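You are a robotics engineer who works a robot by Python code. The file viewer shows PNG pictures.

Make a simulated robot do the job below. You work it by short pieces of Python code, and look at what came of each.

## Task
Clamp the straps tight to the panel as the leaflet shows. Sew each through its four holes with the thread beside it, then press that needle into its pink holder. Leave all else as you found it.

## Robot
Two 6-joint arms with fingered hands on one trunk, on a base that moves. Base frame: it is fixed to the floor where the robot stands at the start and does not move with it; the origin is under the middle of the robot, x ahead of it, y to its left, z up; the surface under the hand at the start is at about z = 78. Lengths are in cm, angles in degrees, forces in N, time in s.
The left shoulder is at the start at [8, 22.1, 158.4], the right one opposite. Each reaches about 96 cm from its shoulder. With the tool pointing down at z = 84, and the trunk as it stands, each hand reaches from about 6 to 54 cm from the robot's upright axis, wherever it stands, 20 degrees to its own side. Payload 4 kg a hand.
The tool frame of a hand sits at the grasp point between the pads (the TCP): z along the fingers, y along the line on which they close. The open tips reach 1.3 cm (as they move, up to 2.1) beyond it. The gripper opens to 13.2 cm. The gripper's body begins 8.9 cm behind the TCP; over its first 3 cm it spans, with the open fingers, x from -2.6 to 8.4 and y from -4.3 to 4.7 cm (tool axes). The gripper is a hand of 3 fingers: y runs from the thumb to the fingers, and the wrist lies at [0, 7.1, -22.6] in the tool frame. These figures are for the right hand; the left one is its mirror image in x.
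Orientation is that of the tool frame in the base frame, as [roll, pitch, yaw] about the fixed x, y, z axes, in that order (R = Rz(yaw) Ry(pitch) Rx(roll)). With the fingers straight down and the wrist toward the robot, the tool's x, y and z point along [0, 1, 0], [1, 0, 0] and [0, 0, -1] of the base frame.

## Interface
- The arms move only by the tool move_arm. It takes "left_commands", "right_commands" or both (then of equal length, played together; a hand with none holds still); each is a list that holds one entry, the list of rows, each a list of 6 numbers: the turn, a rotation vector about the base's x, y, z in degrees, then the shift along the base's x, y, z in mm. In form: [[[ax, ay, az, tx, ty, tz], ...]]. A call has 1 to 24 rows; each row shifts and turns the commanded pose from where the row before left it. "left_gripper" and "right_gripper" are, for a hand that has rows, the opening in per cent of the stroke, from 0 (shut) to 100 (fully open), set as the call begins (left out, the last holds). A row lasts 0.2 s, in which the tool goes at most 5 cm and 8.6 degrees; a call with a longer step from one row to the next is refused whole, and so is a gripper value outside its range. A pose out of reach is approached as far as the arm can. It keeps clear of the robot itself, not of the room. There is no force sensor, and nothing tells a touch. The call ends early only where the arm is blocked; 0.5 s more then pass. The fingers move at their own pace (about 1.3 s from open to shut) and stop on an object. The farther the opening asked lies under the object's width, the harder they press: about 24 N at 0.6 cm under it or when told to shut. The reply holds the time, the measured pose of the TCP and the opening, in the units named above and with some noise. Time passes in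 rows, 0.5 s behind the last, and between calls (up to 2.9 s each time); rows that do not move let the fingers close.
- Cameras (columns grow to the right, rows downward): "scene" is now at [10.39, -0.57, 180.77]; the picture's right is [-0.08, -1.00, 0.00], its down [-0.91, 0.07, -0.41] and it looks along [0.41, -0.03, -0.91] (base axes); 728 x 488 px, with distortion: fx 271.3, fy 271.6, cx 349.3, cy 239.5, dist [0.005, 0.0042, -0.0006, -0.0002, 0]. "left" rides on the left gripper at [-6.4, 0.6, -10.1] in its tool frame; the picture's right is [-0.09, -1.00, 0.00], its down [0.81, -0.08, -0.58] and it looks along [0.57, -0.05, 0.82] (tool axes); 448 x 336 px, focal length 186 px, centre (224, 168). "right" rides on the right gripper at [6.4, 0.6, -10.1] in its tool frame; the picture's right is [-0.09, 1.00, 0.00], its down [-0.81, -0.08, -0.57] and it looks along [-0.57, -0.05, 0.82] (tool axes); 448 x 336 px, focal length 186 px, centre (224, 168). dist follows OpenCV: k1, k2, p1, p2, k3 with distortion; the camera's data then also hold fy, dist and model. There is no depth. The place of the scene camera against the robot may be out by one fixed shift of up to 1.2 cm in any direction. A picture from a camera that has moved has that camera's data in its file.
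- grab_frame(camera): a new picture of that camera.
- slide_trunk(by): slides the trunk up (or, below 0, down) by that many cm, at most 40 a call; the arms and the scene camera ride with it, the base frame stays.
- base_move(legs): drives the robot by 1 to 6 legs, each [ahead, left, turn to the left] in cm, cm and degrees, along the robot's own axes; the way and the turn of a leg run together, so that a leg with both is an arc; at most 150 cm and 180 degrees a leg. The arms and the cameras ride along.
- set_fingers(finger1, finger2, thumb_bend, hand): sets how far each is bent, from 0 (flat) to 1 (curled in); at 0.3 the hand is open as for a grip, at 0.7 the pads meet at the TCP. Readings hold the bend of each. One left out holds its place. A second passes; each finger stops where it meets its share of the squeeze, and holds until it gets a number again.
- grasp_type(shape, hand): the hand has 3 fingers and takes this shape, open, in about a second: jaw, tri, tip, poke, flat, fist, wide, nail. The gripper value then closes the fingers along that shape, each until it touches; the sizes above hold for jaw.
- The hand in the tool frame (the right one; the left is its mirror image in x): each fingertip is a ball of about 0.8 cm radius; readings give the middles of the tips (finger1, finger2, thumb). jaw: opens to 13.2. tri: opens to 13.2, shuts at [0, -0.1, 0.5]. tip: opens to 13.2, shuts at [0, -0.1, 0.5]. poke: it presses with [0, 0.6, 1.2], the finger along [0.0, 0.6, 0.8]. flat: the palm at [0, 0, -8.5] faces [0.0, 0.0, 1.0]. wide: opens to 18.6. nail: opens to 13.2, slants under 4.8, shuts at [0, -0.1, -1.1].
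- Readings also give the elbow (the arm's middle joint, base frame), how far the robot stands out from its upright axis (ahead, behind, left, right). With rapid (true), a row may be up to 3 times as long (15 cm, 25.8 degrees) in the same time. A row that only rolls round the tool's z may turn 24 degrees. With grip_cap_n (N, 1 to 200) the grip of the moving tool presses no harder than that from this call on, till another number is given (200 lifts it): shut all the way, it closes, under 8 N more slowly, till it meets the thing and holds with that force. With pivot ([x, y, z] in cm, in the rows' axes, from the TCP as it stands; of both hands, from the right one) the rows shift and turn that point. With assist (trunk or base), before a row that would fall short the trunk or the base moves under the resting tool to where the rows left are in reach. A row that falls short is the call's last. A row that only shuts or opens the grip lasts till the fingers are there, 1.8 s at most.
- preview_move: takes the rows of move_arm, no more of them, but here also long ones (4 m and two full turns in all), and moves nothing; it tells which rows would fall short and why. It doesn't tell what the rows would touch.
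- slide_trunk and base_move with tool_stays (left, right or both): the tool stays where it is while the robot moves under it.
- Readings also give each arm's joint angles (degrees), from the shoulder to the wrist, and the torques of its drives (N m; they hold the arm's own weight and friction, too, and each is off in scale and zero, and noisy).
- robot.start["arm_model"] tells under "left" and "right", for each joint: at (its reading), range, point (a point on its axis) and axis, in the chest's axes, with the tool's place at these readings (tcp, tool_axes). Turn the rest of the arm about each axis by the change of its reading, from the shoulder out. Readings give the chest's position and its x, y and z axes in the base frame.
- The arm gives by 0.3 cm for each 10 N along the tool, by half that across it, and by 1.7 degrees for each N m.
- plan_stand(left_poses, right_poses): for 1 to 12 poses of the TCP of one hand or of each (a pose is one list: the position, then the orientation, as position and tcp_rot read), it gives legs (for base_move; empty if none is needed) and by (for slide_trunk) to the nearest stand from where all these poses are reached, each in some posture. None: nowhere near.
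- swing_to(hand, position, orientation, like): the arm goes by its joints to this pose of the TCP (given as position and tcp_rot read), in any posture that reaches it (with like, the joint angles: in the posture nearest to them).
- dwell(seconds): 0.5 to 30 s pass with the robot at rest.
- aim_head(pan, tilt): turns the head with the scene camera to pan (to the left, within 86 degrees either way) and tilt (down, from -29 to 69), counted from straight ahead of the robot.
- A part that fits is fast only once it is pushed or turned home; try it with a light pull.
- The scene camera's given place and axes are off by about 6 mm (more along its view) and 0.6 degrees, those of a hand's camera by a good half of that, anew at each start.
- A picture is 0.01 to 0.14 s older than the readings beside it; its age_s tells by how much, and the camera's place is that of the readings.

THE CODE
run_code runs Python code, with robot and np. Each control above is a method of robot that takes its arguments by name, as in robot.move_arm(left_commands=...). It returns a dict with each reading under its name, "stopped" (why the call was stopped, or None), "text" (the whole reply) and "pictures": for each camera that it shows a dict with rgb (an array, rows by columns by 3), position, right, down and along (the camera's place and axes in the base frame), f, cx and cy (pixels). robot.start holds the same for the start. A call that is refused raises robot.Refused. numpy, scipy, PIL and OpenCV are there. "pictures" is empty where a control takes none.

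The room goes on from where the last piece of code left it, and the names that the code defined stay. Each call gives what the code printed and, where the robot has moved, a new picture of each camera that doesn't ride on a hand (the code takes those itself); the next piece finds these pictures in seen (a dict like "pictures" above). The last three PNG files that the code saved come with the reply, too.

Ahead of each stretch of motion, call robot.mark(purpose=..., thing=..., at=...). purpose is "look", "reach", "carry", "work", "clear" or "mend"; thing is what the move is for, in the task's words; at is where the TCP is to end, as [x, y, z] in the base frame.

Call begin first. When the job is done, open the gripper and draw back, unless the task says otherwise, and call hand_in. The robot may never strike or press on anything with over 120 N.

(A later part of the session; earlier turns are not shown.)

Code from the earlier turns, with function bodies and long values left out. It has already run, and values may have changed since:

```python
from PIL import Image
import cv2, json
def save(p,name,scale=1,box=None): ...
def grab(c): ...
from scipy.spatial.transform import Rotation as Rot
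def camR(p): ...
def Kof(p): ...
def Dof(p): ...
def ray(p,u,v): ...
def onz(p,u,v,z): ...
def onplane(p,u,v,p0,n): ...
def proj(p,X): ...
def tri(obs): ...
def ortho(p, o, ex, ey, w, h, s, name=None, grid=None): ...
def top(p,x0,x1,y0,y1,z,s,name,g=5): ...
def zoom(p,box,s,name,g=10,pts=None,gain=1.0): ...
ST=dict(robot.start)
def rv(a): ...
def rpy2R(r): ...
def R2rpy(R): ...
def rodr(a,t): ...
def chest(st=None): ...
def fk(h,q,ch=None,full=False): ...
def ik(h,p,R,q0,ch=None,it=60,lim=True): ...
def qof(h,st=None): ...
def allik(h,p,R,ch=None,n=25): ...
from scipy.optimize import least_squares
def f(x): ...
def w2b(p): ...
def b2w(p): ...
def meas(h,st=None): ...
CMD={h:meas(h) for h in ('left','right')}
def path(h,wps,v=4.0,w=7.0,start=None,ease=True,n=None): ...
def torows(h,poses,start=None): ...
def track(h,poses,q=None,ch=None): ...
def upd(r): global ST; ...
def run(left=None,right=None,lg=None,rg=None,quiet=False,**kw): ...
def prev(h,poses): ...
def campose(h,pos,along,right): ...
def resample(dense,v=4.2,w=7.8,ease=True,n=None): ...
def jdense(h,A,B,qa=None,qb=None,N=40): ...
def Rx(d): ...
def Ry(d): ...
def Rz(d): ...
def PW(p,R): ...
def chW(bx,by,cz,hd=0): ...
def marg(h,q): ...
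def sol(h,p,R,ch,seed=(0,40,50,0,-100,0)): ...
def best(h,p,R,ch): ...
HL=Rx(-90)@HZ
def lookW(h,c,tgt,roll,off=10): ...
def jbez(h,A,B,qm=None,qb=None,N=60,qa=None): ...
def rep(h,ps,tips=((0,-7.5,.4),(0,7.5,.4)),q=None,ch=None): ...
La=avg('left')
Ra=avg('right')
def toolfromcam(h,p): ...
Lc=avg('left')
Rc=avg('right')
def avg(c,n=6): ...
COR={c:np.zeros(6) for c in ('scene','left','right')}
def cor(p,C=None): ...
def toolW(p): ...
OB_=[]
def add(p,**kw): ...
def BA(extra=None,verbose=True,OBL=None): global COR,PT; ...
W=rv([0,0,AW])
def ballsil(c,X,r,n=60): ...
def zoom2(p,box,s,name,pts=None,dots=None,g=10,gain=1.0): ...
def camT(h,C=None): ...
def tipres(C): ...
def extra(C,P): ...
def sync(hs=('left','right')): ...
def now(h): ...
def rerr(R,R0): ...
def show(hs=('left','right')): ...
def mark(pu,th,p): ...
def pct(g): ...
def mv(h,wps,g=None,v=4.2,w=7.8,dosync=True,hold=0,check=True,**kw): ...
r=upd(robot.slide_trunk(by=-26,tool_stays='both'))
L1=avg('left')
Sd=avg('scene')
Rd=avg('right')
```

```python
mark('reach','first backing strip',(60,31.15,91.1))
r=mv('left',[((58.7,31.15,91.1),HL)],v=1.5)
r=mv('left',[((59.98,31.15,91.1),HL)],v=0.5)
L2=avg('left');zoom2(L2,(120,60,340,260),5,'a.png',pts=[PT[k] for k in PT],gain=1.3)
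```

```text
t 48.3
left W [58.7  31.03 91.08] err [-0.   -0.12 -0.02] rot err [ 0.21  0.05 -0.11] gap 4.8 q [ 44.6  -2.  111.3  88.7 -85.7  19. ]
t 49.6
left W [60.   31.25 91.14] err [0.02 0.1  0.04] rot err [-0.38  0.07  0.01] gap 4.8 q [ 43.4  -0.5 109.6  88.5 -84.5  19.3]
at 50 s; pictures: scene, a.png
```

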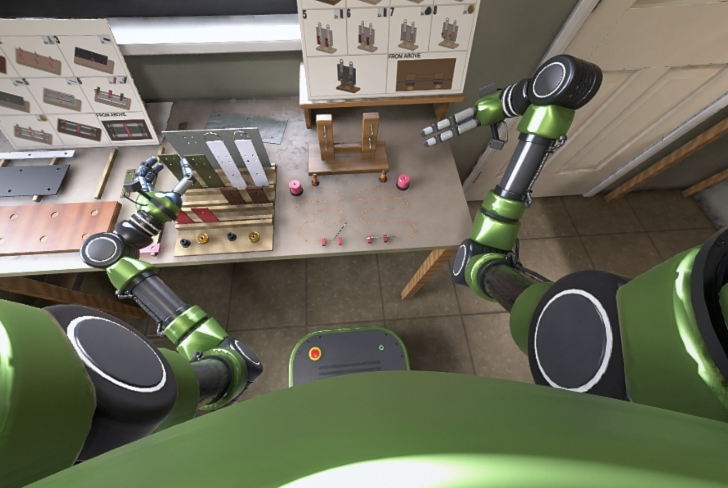

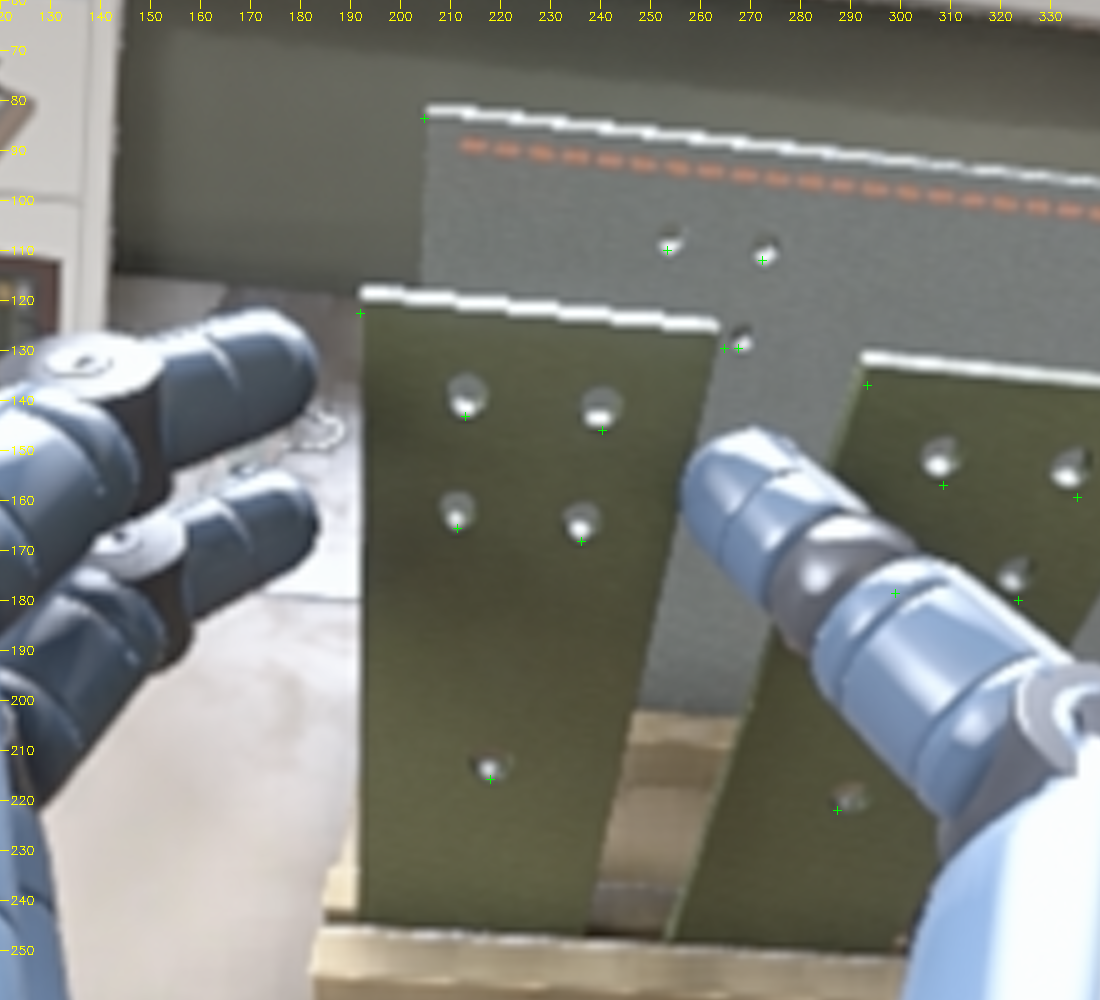

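```python
def gray(p): return cv2.cvtColor(np.clip(p['rgb'],0,255).astype(np.uint8),cv2.COLOR_RGB2GRAY)
def flow(a,b,uv,guess=None,win=13):
    uv=np.array(uv,np.float32).reshape(-1,1,2)
    g=uv.copy() if guess is None else np.array(guess,np.float32).reshape(-1,1,2)
    q,st,er=cv2.calcOpticalFlowPyrLK(gray(a),gray(b),uv,g,winSize=(win,win),maxLevel=1,flags=cv2.OPTFLOW_USE_INITIAL_FLOW,criteria=(3,50,0.001))
    return q.reshape(-1,2)
for a,b,ks in ((Rc,Rd,['RuB','RlB','RpFR','LpBR','pTL','pTR']),(Rc,Ra,['RuB','RlB','RpFR','LpBR','pTL','pTR']),(Lc,La,['g1a','g2b','w1a','r2u','c2','n1','LuT','RuT'])):
    print('tool delta',toolW(b)[0]-toolW(a)[0],rerr(toolW(b)[1],toolW(a)[1]))
    X=np.array([PT[k] for k in ks]);ua=proj(cor(a),X);ub=proj(cor(b),X);f=flow(a,b,ua)
    print(np.hstack([ub-ua,f-ua]))
print(toolW(L2)[0]-toolW(L1)[0],rerr(toolW(L2)[1],toolW(L1)[1]))
print(b2w(meas('left')[0]),rerr(W.T@meas('left')[1],HL),b2w(fk('left',qof('left'))[0]),rerr(W.T@fk('left',qof('left'))[1],HL))
Image.fromarray(np.vstack([zoom(L1,(0,0,448,160),3,None,20),zoom(L2,(0,0,448,160),3,None,20)])).save('a.png')
```

```text
tool delta [ 0.03  0.17 -0.01] [-0.19 -0.03 -0.01]
[[-0.18  0.24 -0.4  -0.47]
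 [-0.2   0.09 -0.39 -0.49]
 [-0.26  0.3  -0.64 -0.36]
 [ 0.04  0.34 -0.25 -0.24]
 [ 0.39  0.41 -0.05 -0.08]
 [ 0.3   0.37 -0.08 -0.15]]
tool delta [-0.11 -0.12 -0.08] [-0.03 -0.14  0.13]
[[ 0.1   0.75  0.15  0.18]
 [ 0.24  0.81  0.12  0.12]
 [ 0.1   0.73  0.13  0.06]
 [-0.14  0.62 -0.12  0.08]
 [-0.36  0.6  -0.23  0.26]
 [-0.3   0.65 -0.57  0.1 ]]
tool delta [ 0.16 -0.15 -0.06] [ 0.22 -0.29  0.05]
[[-1.09  0.72 -0.65  0.13]
 [-0.9   0.56 -1.06  0.49]
 [-0.73  0.47 -0.71  0.15]
 [-1.1   1.05 -1.83 -0.94]
 [-0.67  1.59 -0.56  0.95]
 [-1.24  1.68 -0.82  0.8 ]
 [ 0.3   0.07 -0.5   0.31]
 [ 0.94 -0.1  -0.51 -0.12]]
[4.42 0.2  0.03] [-0.58 -0.02  0.12]
[59.98 31.29 91.05] [-0.38 -0.11 -0.05] [59.42 31.25 91.35] [-0.38 -0.29 -0.06]
at 50 s; pictures: a.png
```

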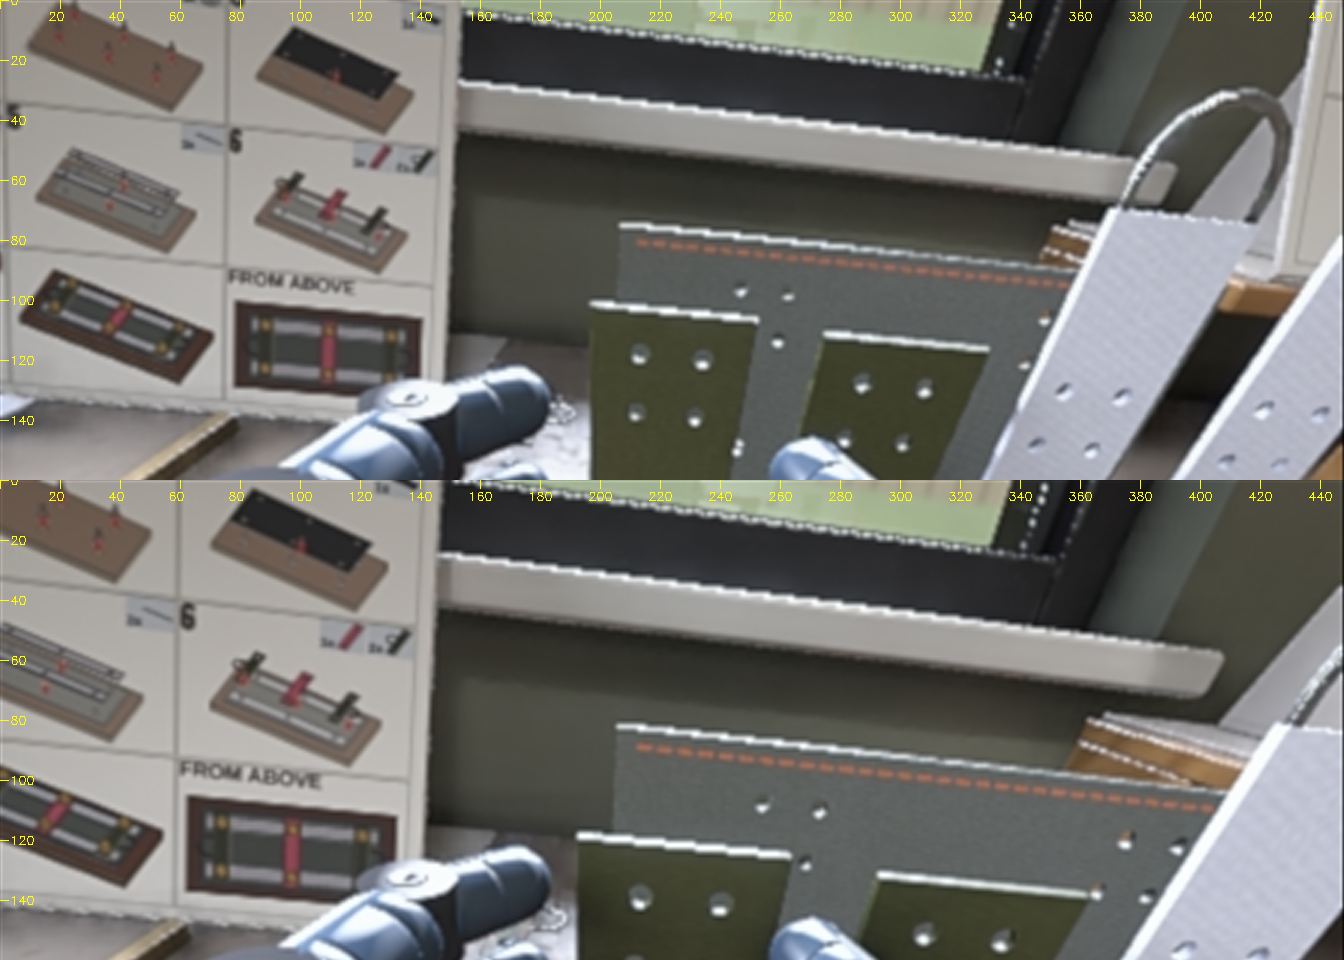

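```python
def cor(p,C=None,d=None):
    x=(C or COR)[p['cam']];R=camR(p);U,_,Vt=np.linalg.svd(R);R=U@Vt
    d=p.get('d',np.zeros(6)) if d is None else d
    pos=b2w(p['position']+R@x[:3]);Rw=W.T@R@rv(np.radians(x[3:]))
    piv=pos if p['cam']=='scene' else pos+Rw[:,2]*12
    dR=rv(np.radians(d[3:]));q=dict(p);q['position']=piv+dR@(pos-piv)+d[:3]
    q['right'],q['down'],q['along']=(dR@Rw).T
    return q
def toolW(p):
    c=cor(p);ct=camT(p['cam']);R=camR(c)@camR(ct).T
    return c['position']-R@ct['position'],R
SIGD=np.array([.08,.08,.08,.18,.18,.18])
def BA(extra=extra,verbose=True,OBL=None,only=None):
    global COR,PT
    OBL=OBL or OB_
    names=sorted({o[1] for o in OBL if sum(q[1]==o[1] for q in OBL)>1})
    obs=[o for o in OBL if o[1] in names];pics=list({id(o[0]):o[0] for o in obs}.values());n0=18+6*len(pics)
    X0=np.array([tri([(cor(o[0]),o[2],o[3]) for o in obs if o[1]==n])[0] for n in names])
    G=[([names.index(o[1]) for o in obs if o[0] is p],np.array([o[2:5] for o in obs if o[0] is p])) for p in pics]
    cs=['scene','left','right'];sig=np.array([[.8,.8,1,.5,.5,.5],[.2,.2,.3,.3,.3,.3],[.2,.2,.3,.3,.3,.3]])
    def f(x):
        C={c:x[6*i:6*i+6] for i,c in enumerate(cs)};X=x[n0:].reshape(-1,3);D=x[18:n0].reshape(-1,6)
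        r=[((proj(cor(p,C,dd),X[ix])-d[:,:2])/d[:,2:3]).ravel() for p,(ix,d),dd in zip(pics,G,D)]
        r.append(x[:18]/sig.ravel());r.append((D/SIGD).ravel())
        if extra: r.append(extra(C,dict(zip(names,X))))
        return np.concatenate(r)
    s=least_squares(f,np.r_[np.concatenate([COR[c] for c in cs]),np.concatenate([p.get('d',np.zeros(6)) for p in pics]),X0.ravel()],loss='soft_l1',f_scale=1.5,max_nfev=25)
    COR={c:s.x[6*i:6*i+6] for i,c in enumerate(cs)};PT=dict(zip(names,s.x[n0:].reshape(-1,3)))
    for i,p in enumerate(pics): p['d']=s.x[18+6*i:24+6*i]
    cov=np.linalg.inv(s.jac.T@s.jac);sd=np.sqrt(np.diag(cov))
    for i,c in enumerate(cs): print(c,COR[c],'+-',sd[6*i:6*i+6])
    print('rms',np.sqrt(np.mean(s.fun**2)))
    if verbose:
        for p in pics: print(p['cam'],p['d'])
        for i,n in enumerate(names):
          if only is None or n.startswith(only): print(n,PT[n],'+-',sd[n0+3*i:n0+3+3*i],[(o[0]['cam'][0],(proj(cor(o[0]),PT[n])-o[2:4]).round(1).tolist()) for o in obs if o[1]==n and np.abs(proj(cor(o[0]),PT[n])-o[2:4]).max()>.8])
add(L2,g1TL=(192.2,118.4),g1TR=(263.7,125),g1a=(213.1,139.1),g1b=(240.2,141.7),g1c=(211.4,161.8),g1d=(236.2,164),g1u=(218.2,213.2),pTL=(205.2,82),pa=(253.8,108.3),pb=(273.2,110.2),pd=(268.4,127.8))
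BA(only=('g1','g2','p','Lu','Ll','Ru','Rl'))
t,R=toolW(L2);print(t)
for k in ['g1TL','g1TR','g1a','g1b','g1c','g1d','g1u']: print(k,R.T@(PT[k]-t))
```

```text
scene [-0.5  -0.01 -0.38  0.22  0.09  0.13] +- [0.34 0.36 0.2  0.24 0.22 0.17]
left [ 0.33  0.07 -0.23 -0.03  0.07 -0.09] +- [0.07 0.07 0.08 0.2  0.17 0.13]
right [ 0.18  0.38 -0.54 -0.33 -0.14 -0.12] +- [0.08 0.08 0.08 0.2  0.2  0.14]
rms 0.48283768831191165
left [ 0.02 -0.02 -0.07  0.06  0.13  0.02]
scene [ 0.   -0.   -0.01 -0.04 -0.02 -0.01]
right [ 0.02 -0.01  0.03  0.06 -0.02 -0.06]
right [ 0.01  0.02  0.01  0.03  0.03 -0.11]
scene [-0.   -0.    0.01  0.   -0.05 -0.07]
left [-0.01 -0.02  0.02  0.    0.06 -0.06]
left [ 0.04  0.03  0.08 -0.08  0.01 -0.04]
scene [0.   0.01 0.   0.04 0.04 0.05]
left [-0.1  -0.   -0.07  0.   -0.15  0.09]
LlB [68.75 -6.71 87.54] +- [0.08 0.09 0.12] []
LlT [65.42 -6.67 87.44] +- [0.08 0.08 0.11] [('r', [1.6, 0.5])]
LuB [68.82 -6.67 92.61] +- [0.15 0.14 0.12] [('r', [0.0, 0.8])]
LuT [65.51 -6.75 92.56] +- [0.13 0.12 0.11] [('r', [0.8, 1.0])]
RlB [ 68.8  -18.68  87.41] +- [0.08 0.1  0.1 ] []
RlT [ 65.4  -18.67  87.54] +- [0.08 0.1  0.09] []
RuB [ 68.68 -18.67  92.49] +- [0.08 0.11 0.1 ] []
RuT [ 65.37 -18.69  92.54] +- [0.08 0.1  0.09] []
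g1TL [60.82 33.11 93.28] +- [0.17 0.08 0.1 ] []
g1TR [60.96 28.53 93.25] +- [0.15 0.07 0.09] []
g1a [60.74 31.72 92.05] +- [0.19 0.07 0.11] []
g1b [60.7  29.92 92.06] +- [0.17 0.07 0.1 ] []
g1c [60.75 31.72 90.24] +- [0.21 0.07 0.14] []
g1d [60.69 29.94 90.26] +- [0.17 0.07 0.12] []
g1u [60.08 30.83 85.7 ] +- [0.21 0.07 0.2 ] []
g2TL [60.22 26.84 93.24] +- [0.14 0.07 0.09] []
g2TR [60.3  22.15 93.23] +- [0.12 0.07 0.08] []
g2a [60.17 25.41 91.97] +- [0.15 0.07 0.09] []
g2b [60.13 23.61 91.99] +- [0.18 0.09 0.1 ] []
g2c [60.17 25.41 90.15] +- [0.27 0.11 0.18] []
g2d [60.19 23.61 90.19] +- [0.15 0.08 0.1 ] []
g2u [60.45 24.56 85.04] +- [0.36 0.12 0.28] []
pTL [67.43 32.9  94.25] +- [0.16 0.08 0.1 ] []
pTR [67.3   9.6  94.43] +- [0.15 0.13 0.15] []
pa [67.16 28.24 92.48] +- [0.2  0.07 0.1 ] []
pb [67.11 26.41 92.5 ] +- [0.19 0.07 0.1 ] []
pd [67.16 26.43 90.71] +- [0.2  0.08 0.11] []
[59.91 31.24 91.08]
g1TL [-2.22  1.86  0.92]
g1TR [-2.16 -2.73  1.06]
g1a [-0.97  0.47  0.84]
g1b [-0.97 -1.33  0.79]
g1c [0.83 0.48 0.85]
g1d [ 0.83 -1.3   0.78]
g1u [ 5.38 -0.38  0.16]
at 50 s; pictures: none, as the robot has not moved
```

```python
def cw(h): return b2w(CMD[h][0]),W.T@CMD[h][1]
def rel(h,ds,g=None,v=4.2,w=7.8,hold=0,**kw):
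    """ds: list of shifts (W) or (shift, rotvec deg) from the commanded pose, cumulative"""
    p,R=cw(h);wps=[]
    for d in ds:
        if len(d)==2: p=p+np.array(d[0],float);R=rv(np.radians(d[1]))@R
        else: p=p+np.array(d,float)
        wps.append((p,R))
    return mv(h,wps,g=g,v=v,w=w,dosync=False,hold=hold,**kw)
def grip(h,g,cap=None,**kw):
    a={} if cap is None else {'grip_cap_n':cap}
    r=run(**{h:[CMD[h]],('lg' if h=='left' else 'rg'):pct(g)},quiet=True,**a,**kw)
    print('t',r['t'],'gap',r[h+'_finger_gap'],r[h+'_fingertips'],r[h+'_bend']);return r
r=rel('left',[(0.32,-0.15,0)],v=0.3)
r=grip('left',0,cap=15)
L3=avg('left')
mark('carry','first backing strip',(60,31,95))
r=rel('left',[(0,0,3.2)],v=0.9)
L4=avg('left');print(ST['left_fingertips'])
Image.fromarray(np.hstack([zoom(p,(150,90,320,290),4.5,None,gain=1.3) for p in (L3,L4)])).save('a.png')
```

```text
t 53.4
left W [60.2  31.07 91.15] err [-0.1   0.07  0.05] rot err [-0.37  0.06 -0.07] gap 4.81 q [ 42.9  -0.3 109.4  88.4 -84.   19.3]
t 54.6 gap 4.0 [[-1.18, 2.75, 0.57], [1.25, 2.77, 0.54], [0.0, -2.85, 0.31]] [0.58, 0.58, 0.57]
t 56.3
left W [60.33 31.31 94.23] err [ 0.03  0.31 -0.07] rot err [-0.52  0.04  0.37] gap 3.05 q [ 42.9   0.7 113.5  87.7 -83.8  24.7]
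[[-1.15, 1.97, 0.46], [1.16, 2.24, 0.48], [0.04, -2.17, 0.28]]
at 56 s; pictures: scene, a.png
```

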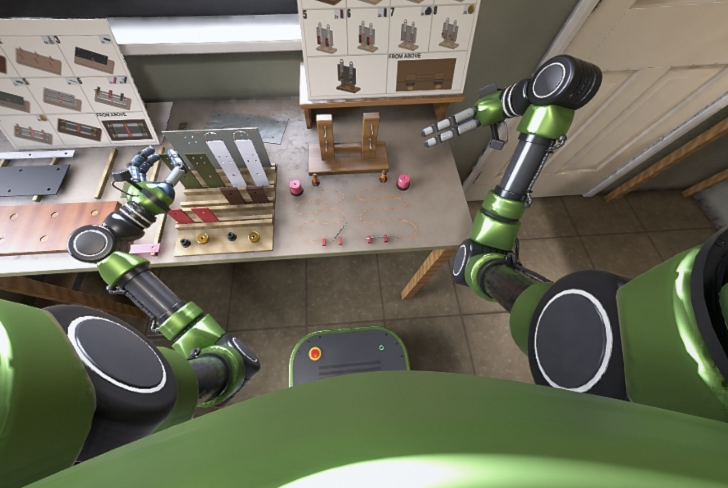

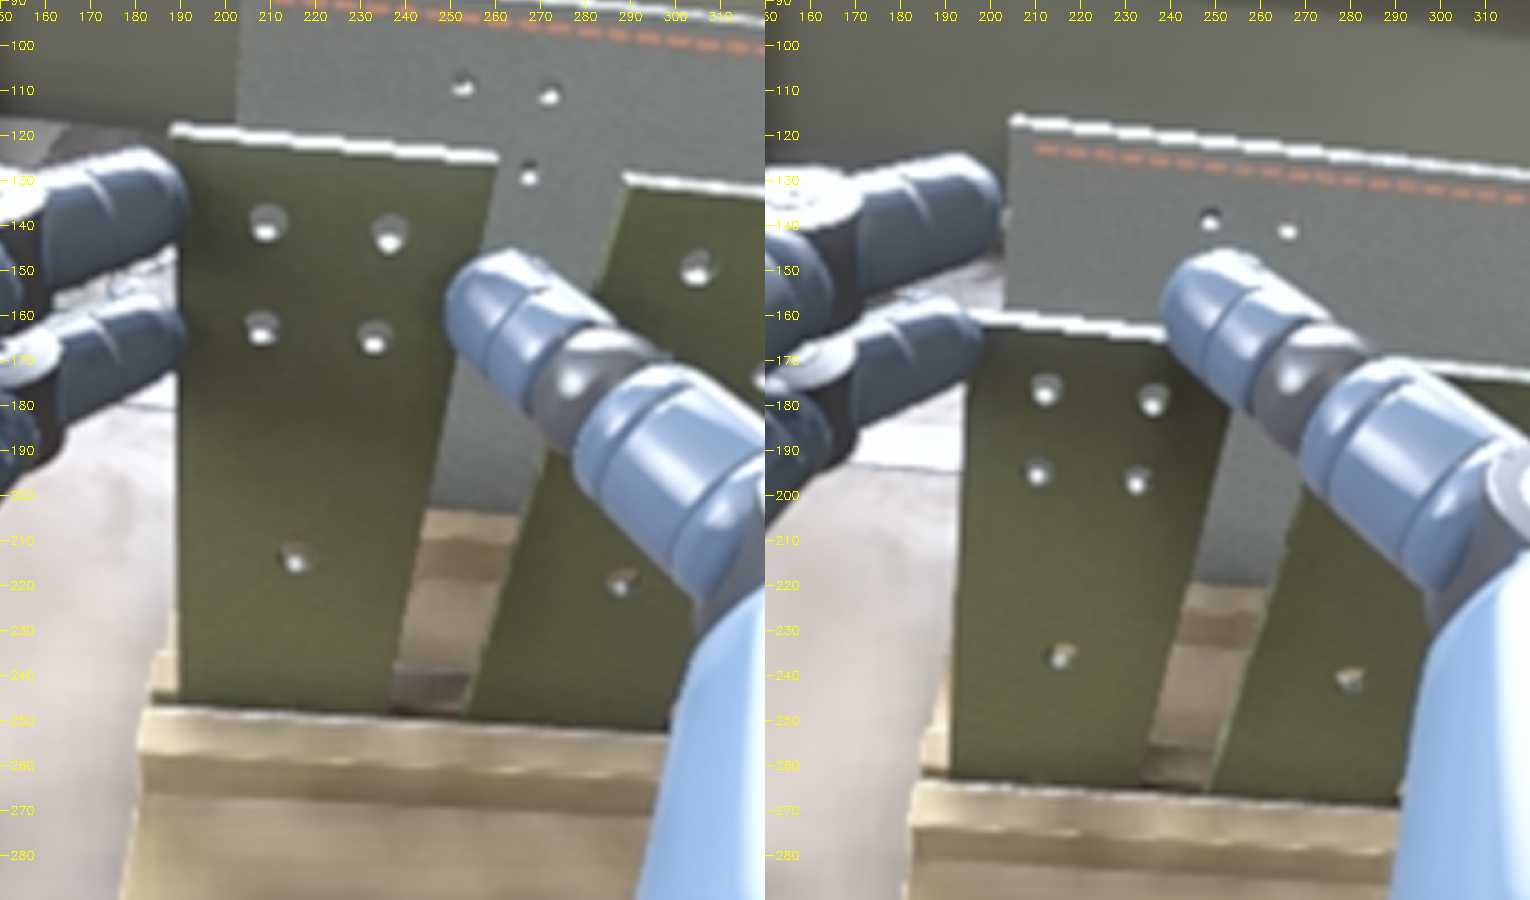

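```python
def locate(p,obs,sig=SIGD,verbose=True):
    """refine a picture's pose from known points: obs {name or xyz: (u,v)}"""
    X=np.array([PT[k] if isinstance(k,str) else k for k in obs]);uv=np.array(list(obs.values()),float)
    f=lambda d: np.r_[((proj(cor(p,None,d),X)-uv)/0.5).ravel(),d/sig]
    s=least_squares(f,np.zeros(6),loss='soft_l1',f_scale=2);p['d']=s.x
    if verbose: print('locate',s.x,'res px',(s.fun[:-6]*.5).round(1))
locate(L3,{'pa':(252.9,108.4),'pb':(272.2,110.3),'pd':(267.6,128.3)})
locate(L4,{'pa':(249.1,138.2),'pb':(266.3,140.5),'pTL':(204.5,116.5)})
for p,o in ((L3,[(187.8,118.6,93.27),(260.5,124.8,93.27),(209.4,139.3,92.05),(236.6,141.9,92.05),(208.2,162.5,90.25),(233.2,164.6,90.25),(288.5,129.5,93.24),(304.7,149.4,92.0)]),(L4,[(212.4,176.2,92.05),(236.3,178.4,92.05),(210.5,194.7,90.25),(232.7,196.8,90.25)])):
    print(toolW(p)[0],[onz(cor(p),*x).round(2).tolist() for x in o])
Se=avg('scene')
Image.fromarray(np.hstack([zoom2(p,(140,135,230,200),8,None,pts=[PT[k] for k in ('g1TL','g1TR','g2TL','g2TR')]) for p in (Sd,Se)])).save('a.png')
zoom2(L4,(150,100,380,290),5,'b.png',pts=[PT[k] for k in PT],gain=1.3)
```

```text
locate [ 0.03  0.1   0.01 -0.01 -0.01  0.06] res px [-0.1 -0.   0.   0.  -0.2 -0.2]
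locate [-0.1  -0.03 -0.11  0.03  0.07 -0.05] res px [-0.1  0.6  0.5  0.1 -0.3 -0.2]
[60.14 31.14 91.09] [[61.05, 33.27, 93.27], [61.18, 28.67, 93.27], [60.92, 31.86, 92.05], [60.9, 30.06, 92.05], [60.87, 31.84, 90.25], [60.87, 30.05, 90.25], [60.92, 26.89, 93.24], [60.8, 25.43, 92.0]]
[60.22 31.28 94.13] [[61.01, 31.6, 92.05], [60.99, 29.79, 92.05], [60.9, 31.62, 90.25], [60.87, 29.83, 90.25]]
at 59 s; pictures: a.png, b.png
```

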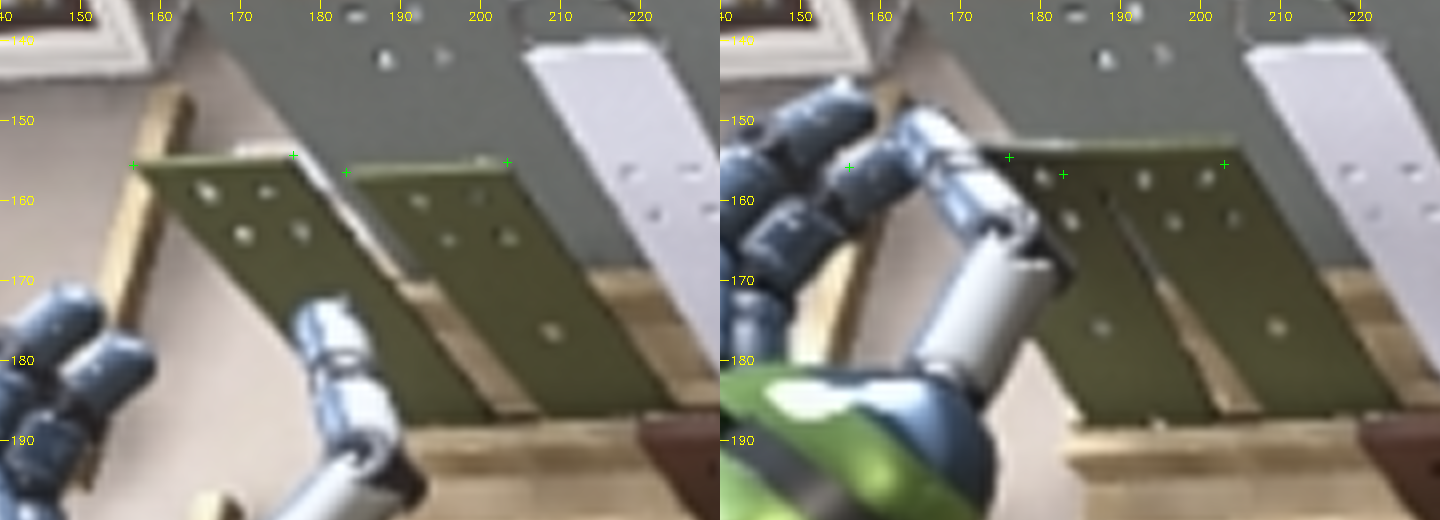

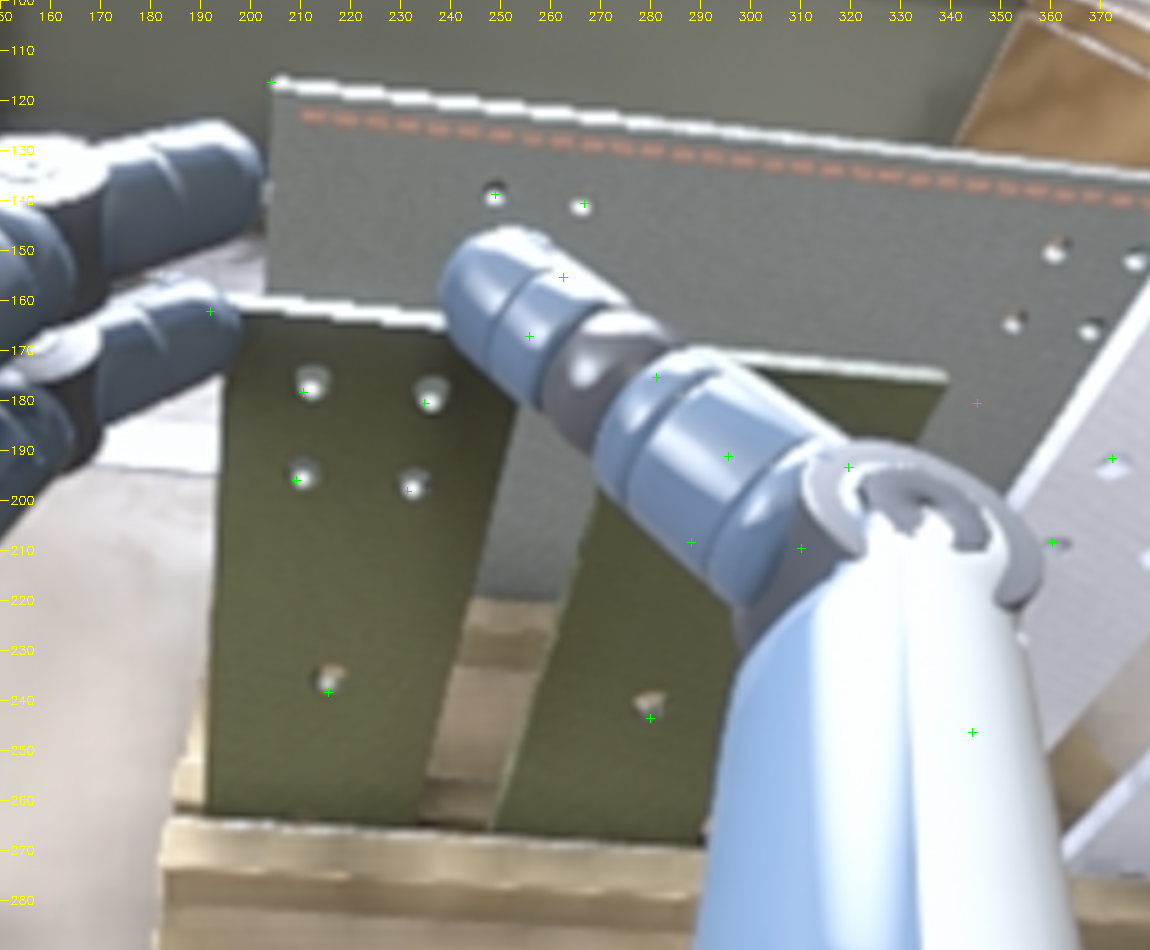

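```python
mark('mend','first backing strip',cw('left')[0])
r=grip('left',5.4)
L5=avg('left');Se=avg('scene')
zoom2(L5,(150,100,380,290),5,'b.png',pts=[PT[k] for k in PT],gain=1.3)
zoom2(Se,(140,135,230,200),10,'a.png',pts=[PT[k] for k in ('g1TL','g1TR','g2TL','g2TR')]);show(['left'])
```

```text
t 60.8 gap 5.38 [[-1.15, 3.51, 0.52], [1.21, 3.49, 0.43], [0.06, -3.65, 0.4]] [0.54, 0.54, 0.53]
left W [60.31 31.13 94.24] err [ 0.01  0.13 -0.06] rot err [-0.41 -0.14  0.22] gap 5.38 q [ 42.8   0.8 113.5  87.8 -83.8  24.6]
at 62 s; pictures: scene, b.png, a.png
```

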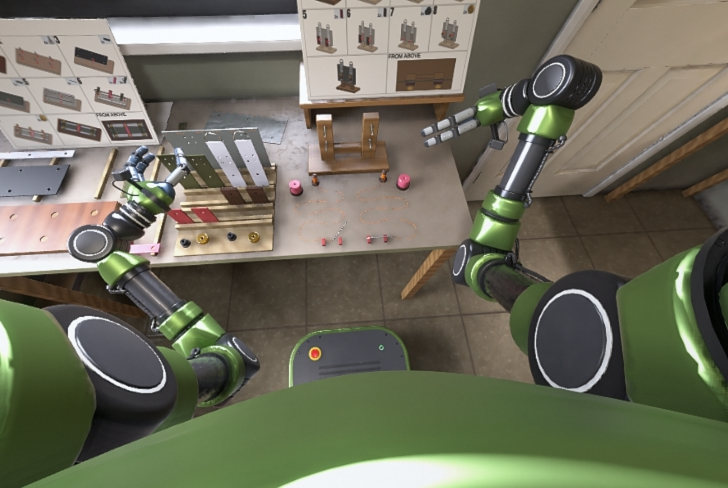

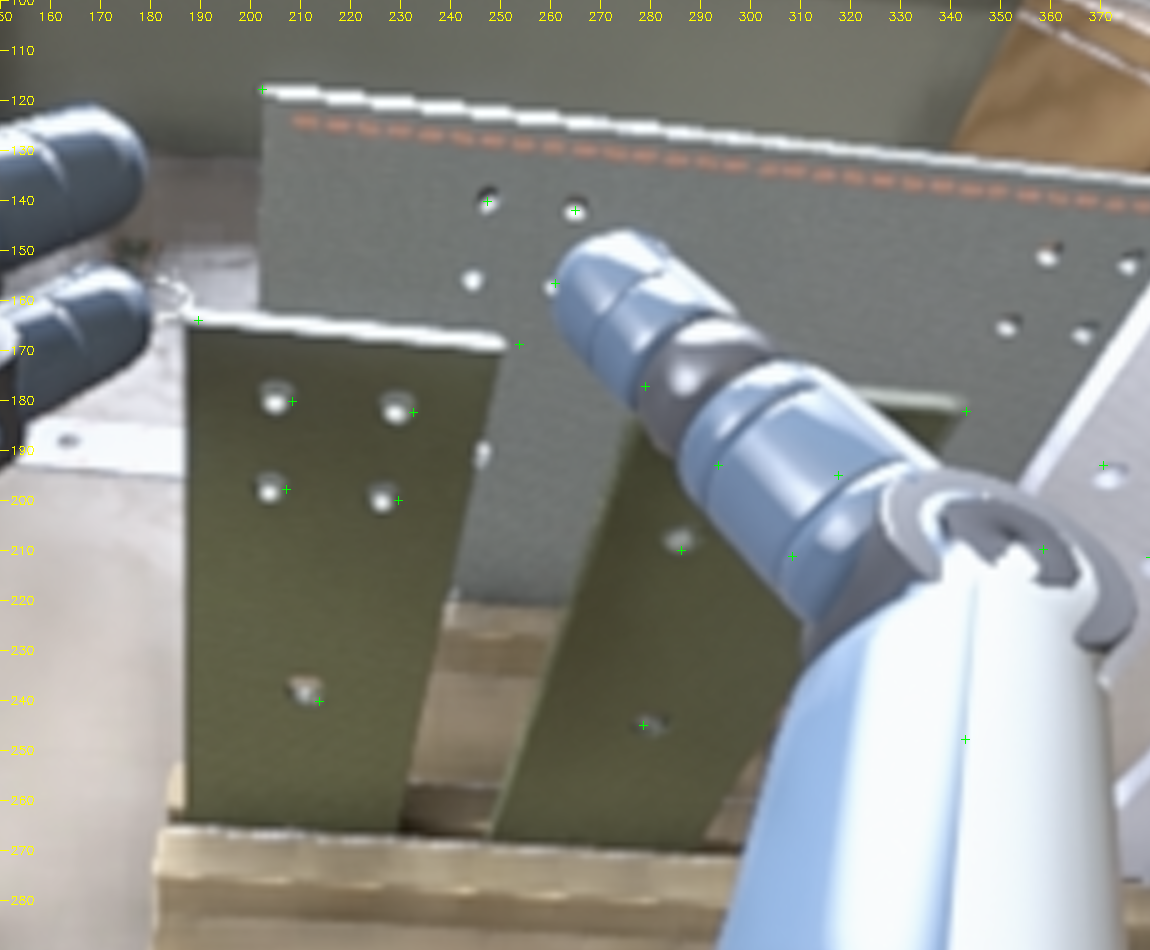

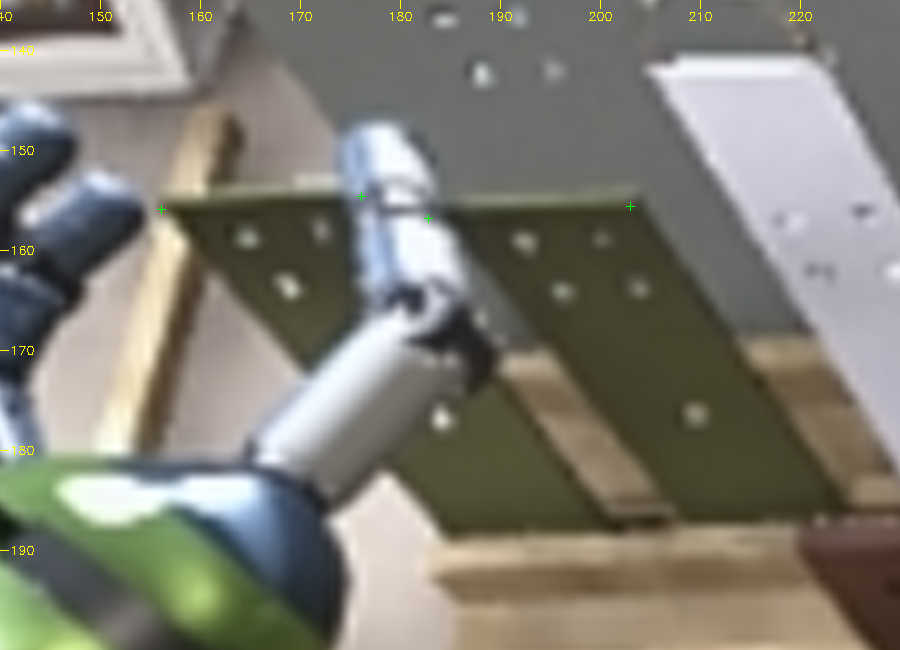

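```python
locate(L5,{'pa':(247.7,139.8),'pb':(265,141.7),'pTL':(202.5,118),'pd':(260.6,157)})
print(toolW(L5)[0],[onz(cor(L5),*x).round(2).tolist() for x in [(205.1,179.2,92.05),(229.2,181.1,92.05),(203.9,197.3,90.25),(226.5,199.3,90.25),(187.3,163.2,93.27),(251,168.7,93.27),(343,180.8,93.24),(286,208,90.2)]])
mark('reach','first backing strip',(60.6,31.35,91.1))
r=rel('left',[(0.30,0.22,-0.5),(0,0,-2.6)],g=5.0,v=0.9)
L6=avg('left')
zoom(L6,(150,90,320,290),5,'a.png',gain=1.3);print(ST['left_fingertips'])
```

```text
locate [-0.01  0.   -0.   -0.01 -0.   -0.01] res px [-0.4  0.4  0.1  0.2 -0.1 -0.2  0.4 -0.4]
[60.29 31.13 94.24] [[60.8, 31.97, 92.05], [60.81, 30.17, 92.05], [60.75, 31.98, 90.25], [60.72, 30.18, 90.25], [60.9, 33.29, 93.27], [60.91, 28.74, 93.27], [60.43, 22.1, 93.24], [60.31, 25.41, 90.2]]
t 63.5
left W [60.57 31.26 91.4 ] err [-0.03  0.04  0.2 ] rot err [-0.43 -0.17  0.17] gap 4.97 q [ 42.8   0.1 109.1  88.4 -83.6  19.4]
[[-1.17, 3.13, 0.46], [1.14, 3.32, 0.49], [-0.07, -3.39, 0.41]]
at 64 s; pictures: scene, a.png
```

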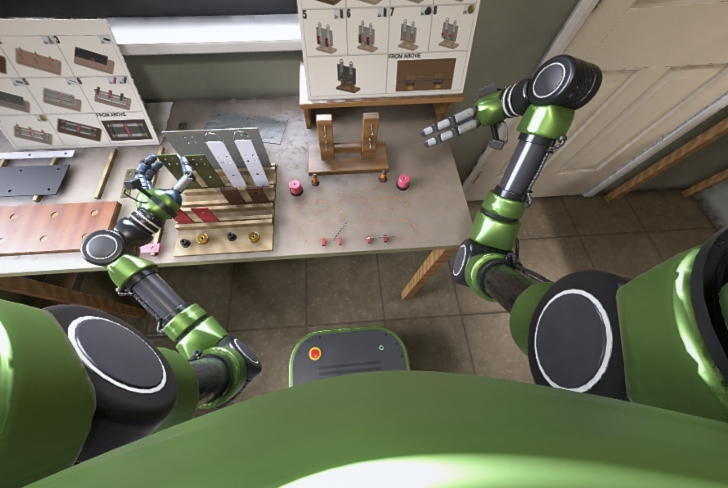

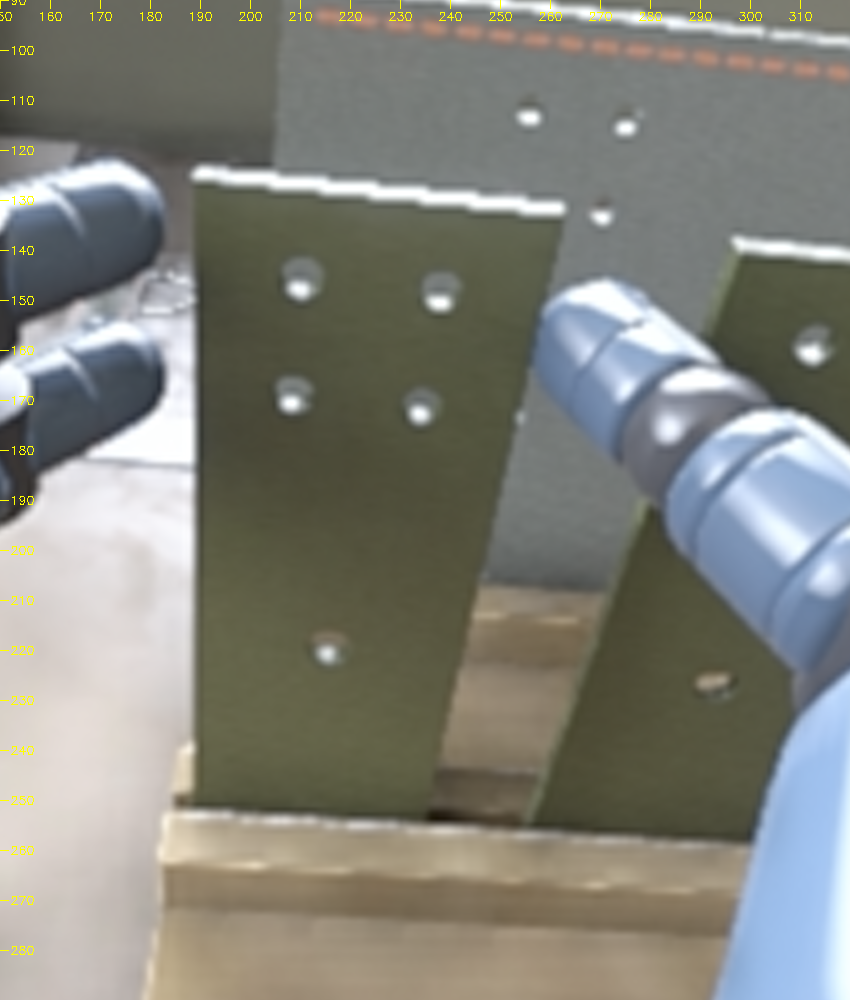

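```python
r=rel('left',[(0.03,-0.1,-0.25)],v=0.3,quiet=True)
r=grip('left',0,cap=15)
L7=avg('left')
zoom(L7,(150,90,320,290),5,'a.png',gain=1.3);show(['left'])
```

```text
t 68.5 gap 4.18 [[-1.21, 2.93, 0.5], [1.26, 2.87, 0.55], [0.01, -2.92, 0.2]] [0.58, 0.58, 0.57]
left W [60.52 31.29 91.06] err [-0.11  0.17  0.11] rot err [-0.47 -0.15  0.19] gap 4.18 q [ 42.7  -0.1 108.9  88.4 -83.4  19. ]
at 69 s; pictures: scene, a.png
```

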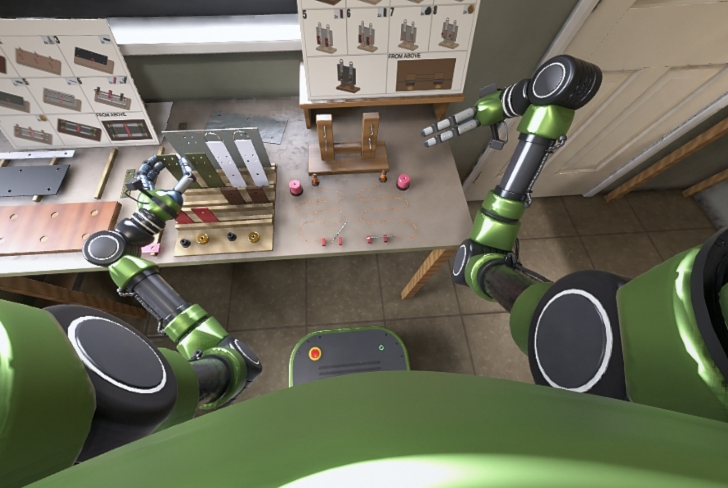

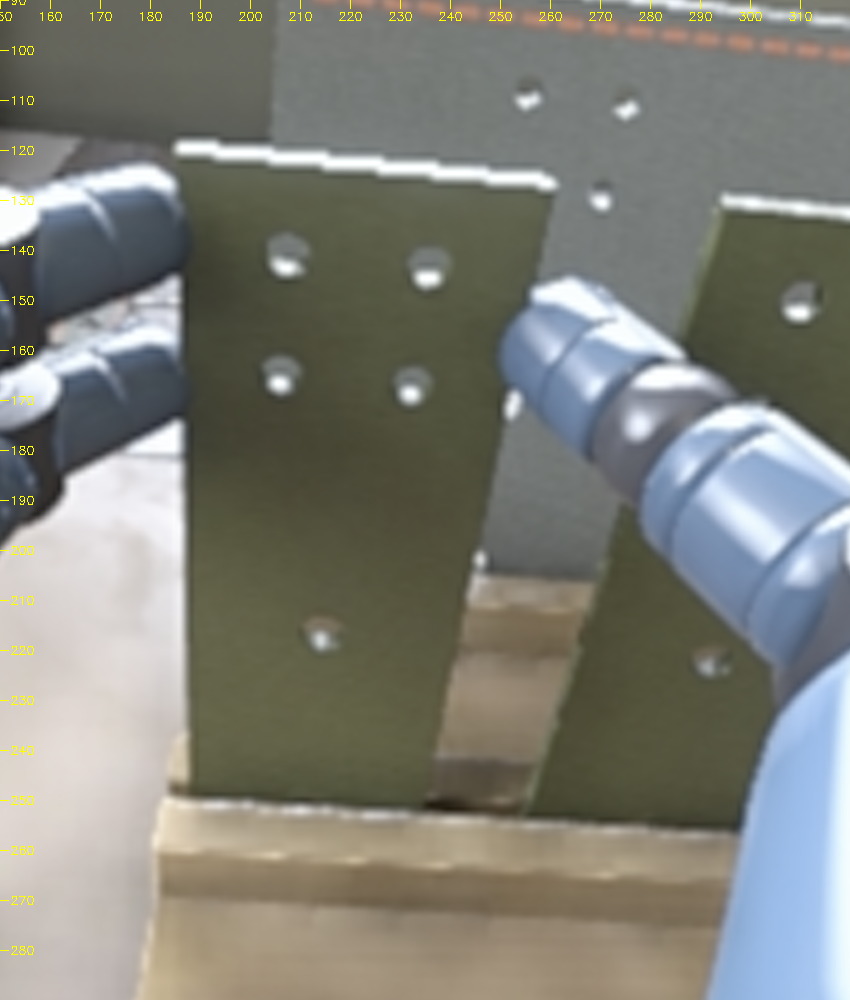

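```python
mark('carry','first backing strip',(60.6,31.2,94))
r=rel('left',[(0,0,3.0)],v=0.9)
L8=avg('left');print(ST['left_fingertips'])
Image.fromarray(np.hstack([zoom(p,(150,90,320,290),4.5,None,gain=1.3) for p in (L7,L8)])).save('a.png')
```

```text
t 70.6
left W [60.42 31.15 94.01] err [-0.21  0.03  0.06] rot err [-0.53  0.01  0.16] gap 4.18 q [ 42.6   1.1 112.7  87.8 -83.6  24.1]
[[-1.21, 2.93, 0.5], [1.26, 2.87, 0.55], [0.01, -2.92, 0.2]]
at 71 s; pictures: scene, a.png
```

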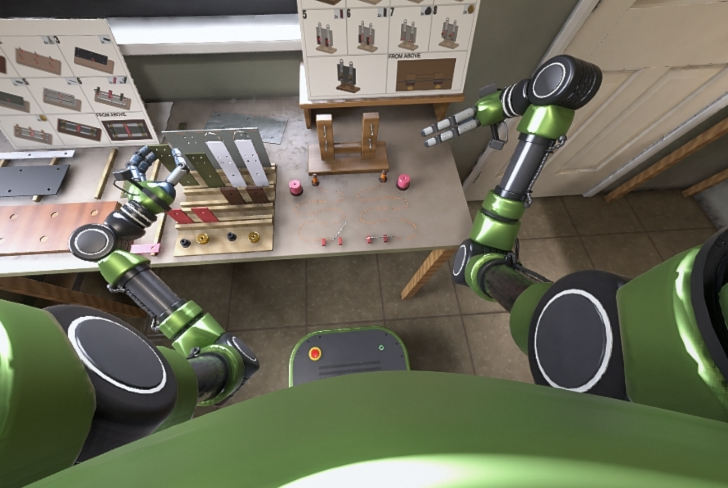

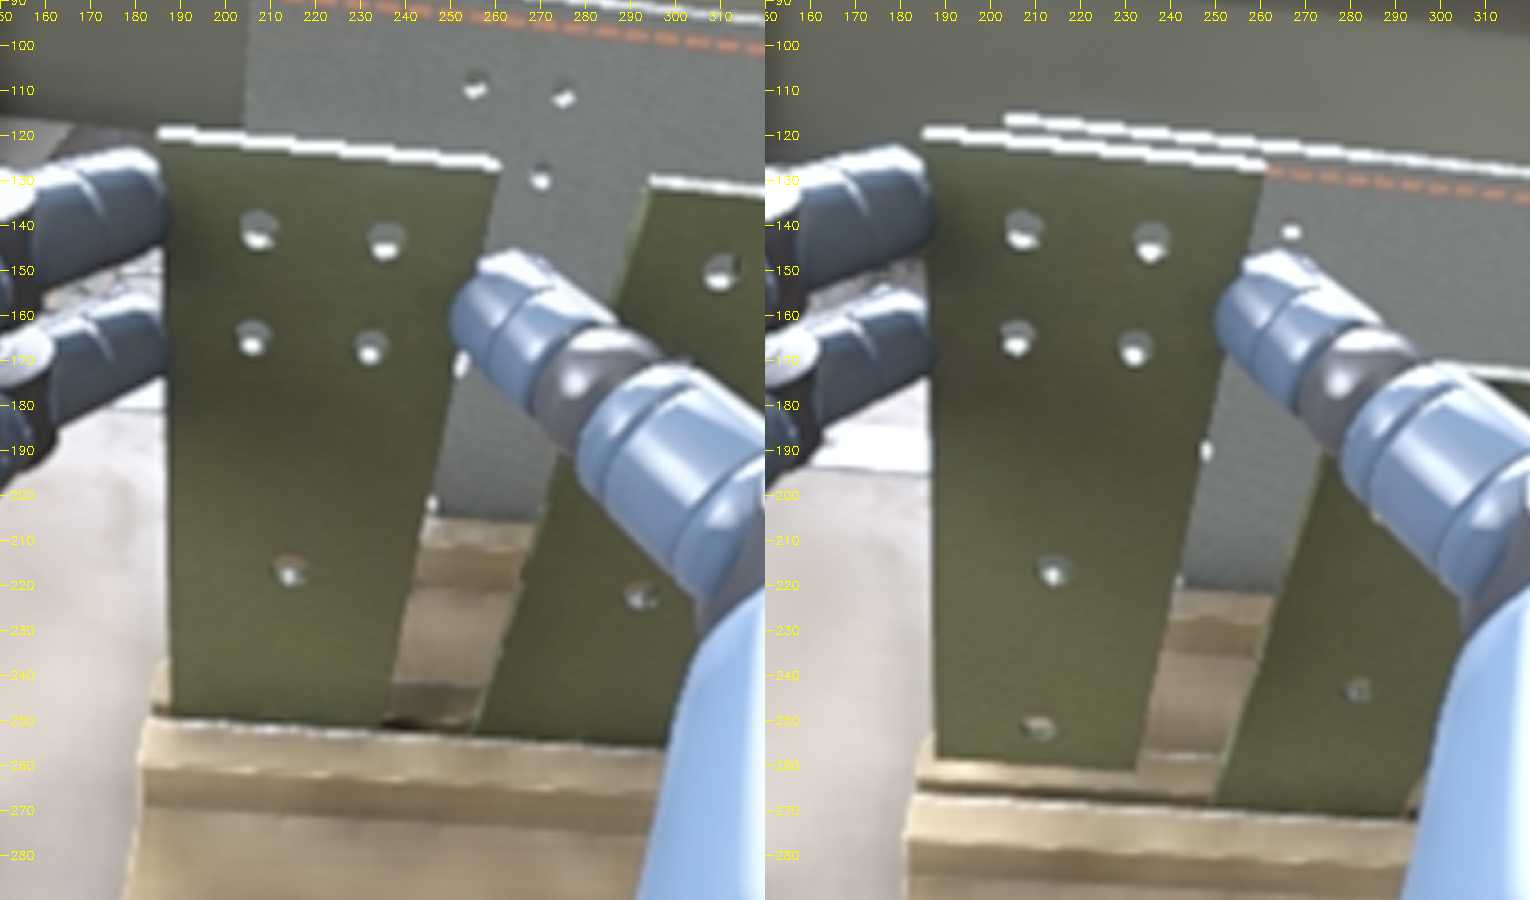

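```python
# plate frame: axes like W when upright (x = normal, away; y left; z up), origin = upper pin hole on the front face
def fitplate(h,obs,model,R0,t0,free=None,sigR=(3,3,3),sigt=(1,1,1),verbose=True):
    c=camT(h);ks=list(obs);uv=np.array([obs[k][:2] for k in ks],float);sg=np.array([obs[k][2] if len(obs[k])>2 else .4 for k in ks])
    free=free or [];n=len(free)
    def f(x):
        M=model(*[a+b for (a,s),b in zip(free,x[6:])]);R=R0@rv(np.radians(x[3:6]));X=np.array([M[k] for k in ks])@R.T+t0+x[:3]
        return np.r_[((proj(c,X)-uv)/sg[:,None]).ravel(),x[:3]/sigt,x[3:6]/sigR,x[6:]/np.array([s for a,s in free])]
    s=least_squares(f,np.zeros(6+n));sd=np.sqrt(np.diag(np.linalg.inv(s.jac.T@s.jac)))
    if verbose: print('t',t0+s.x[:3],'rot',s.x[3:6],'free',np.array([a for a,_ in free])+s.x[6:],'sd',sd,'\nres',dict(zip(ks,(s.fun[:2*len(ks)].reshape(-1,2)*sg[:,None]).round(1).tolist())))
    return t0+s.x[:3],R0@rv(np.radians(s.x[3:6]))
def stripM(h=6.7,w=4.5,top=1.2,bot=1.4):
    return dict(a=(0,.9,h),b=(0,-.9,h),c=(0,.9,h-1.8),d=(0,-.9,h-1.8),u=(0,0,0),l=(0,0,-5),TL=(.1,w/2,h+top),TR=(.1,-w/2,h+top),BL=(0,w/2,-5-bot),BR=(0,-w/2,-5-bot))
o8=dict(a=(207.6,141),b=(235.8,143.5),c=(206.1,164.8),d=(232.3,167),u=(213.9,216.5),l=(210.6,251.7),TL=(185.7,119.5,.6),TR=(260.8,126.4,.6),BL=(187.7,258.5,.6),BR=(232.5,261,.6))
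tP,RP=fitplate('left',o8,stripM,HL.T,np.array([5.7,-.2,.3]),free=[(6.7,.5),(4.5,.2),(1.2,.3),(1.4,.5)])
```

```text
t [ 5.75 -0.08  0.1 ] rot [ 0.15  1.75 -0.16] free [6.83 4.56 1.23 1.39] sd [0.13 0.01 0.09 0.14 0.48 0.82 0.09 0.06 0.04 0.11] 
res {'a': [-0.1, -0.1], 'b': [-0.1, -0.0], 'c': [0.1, 0.1], 'd': [-0.0, 0.0], 'u': [0.3, 0.0], 'l': [0.1, 0.0], 'TL': [-0.1, -0.1], 'TR': [-0.1, 0.1], 'BL': [-0.2, -0.0], 'BR': [-0.5, -0.1]}
at 71 s; pictures: none, as the robot has not moved
```

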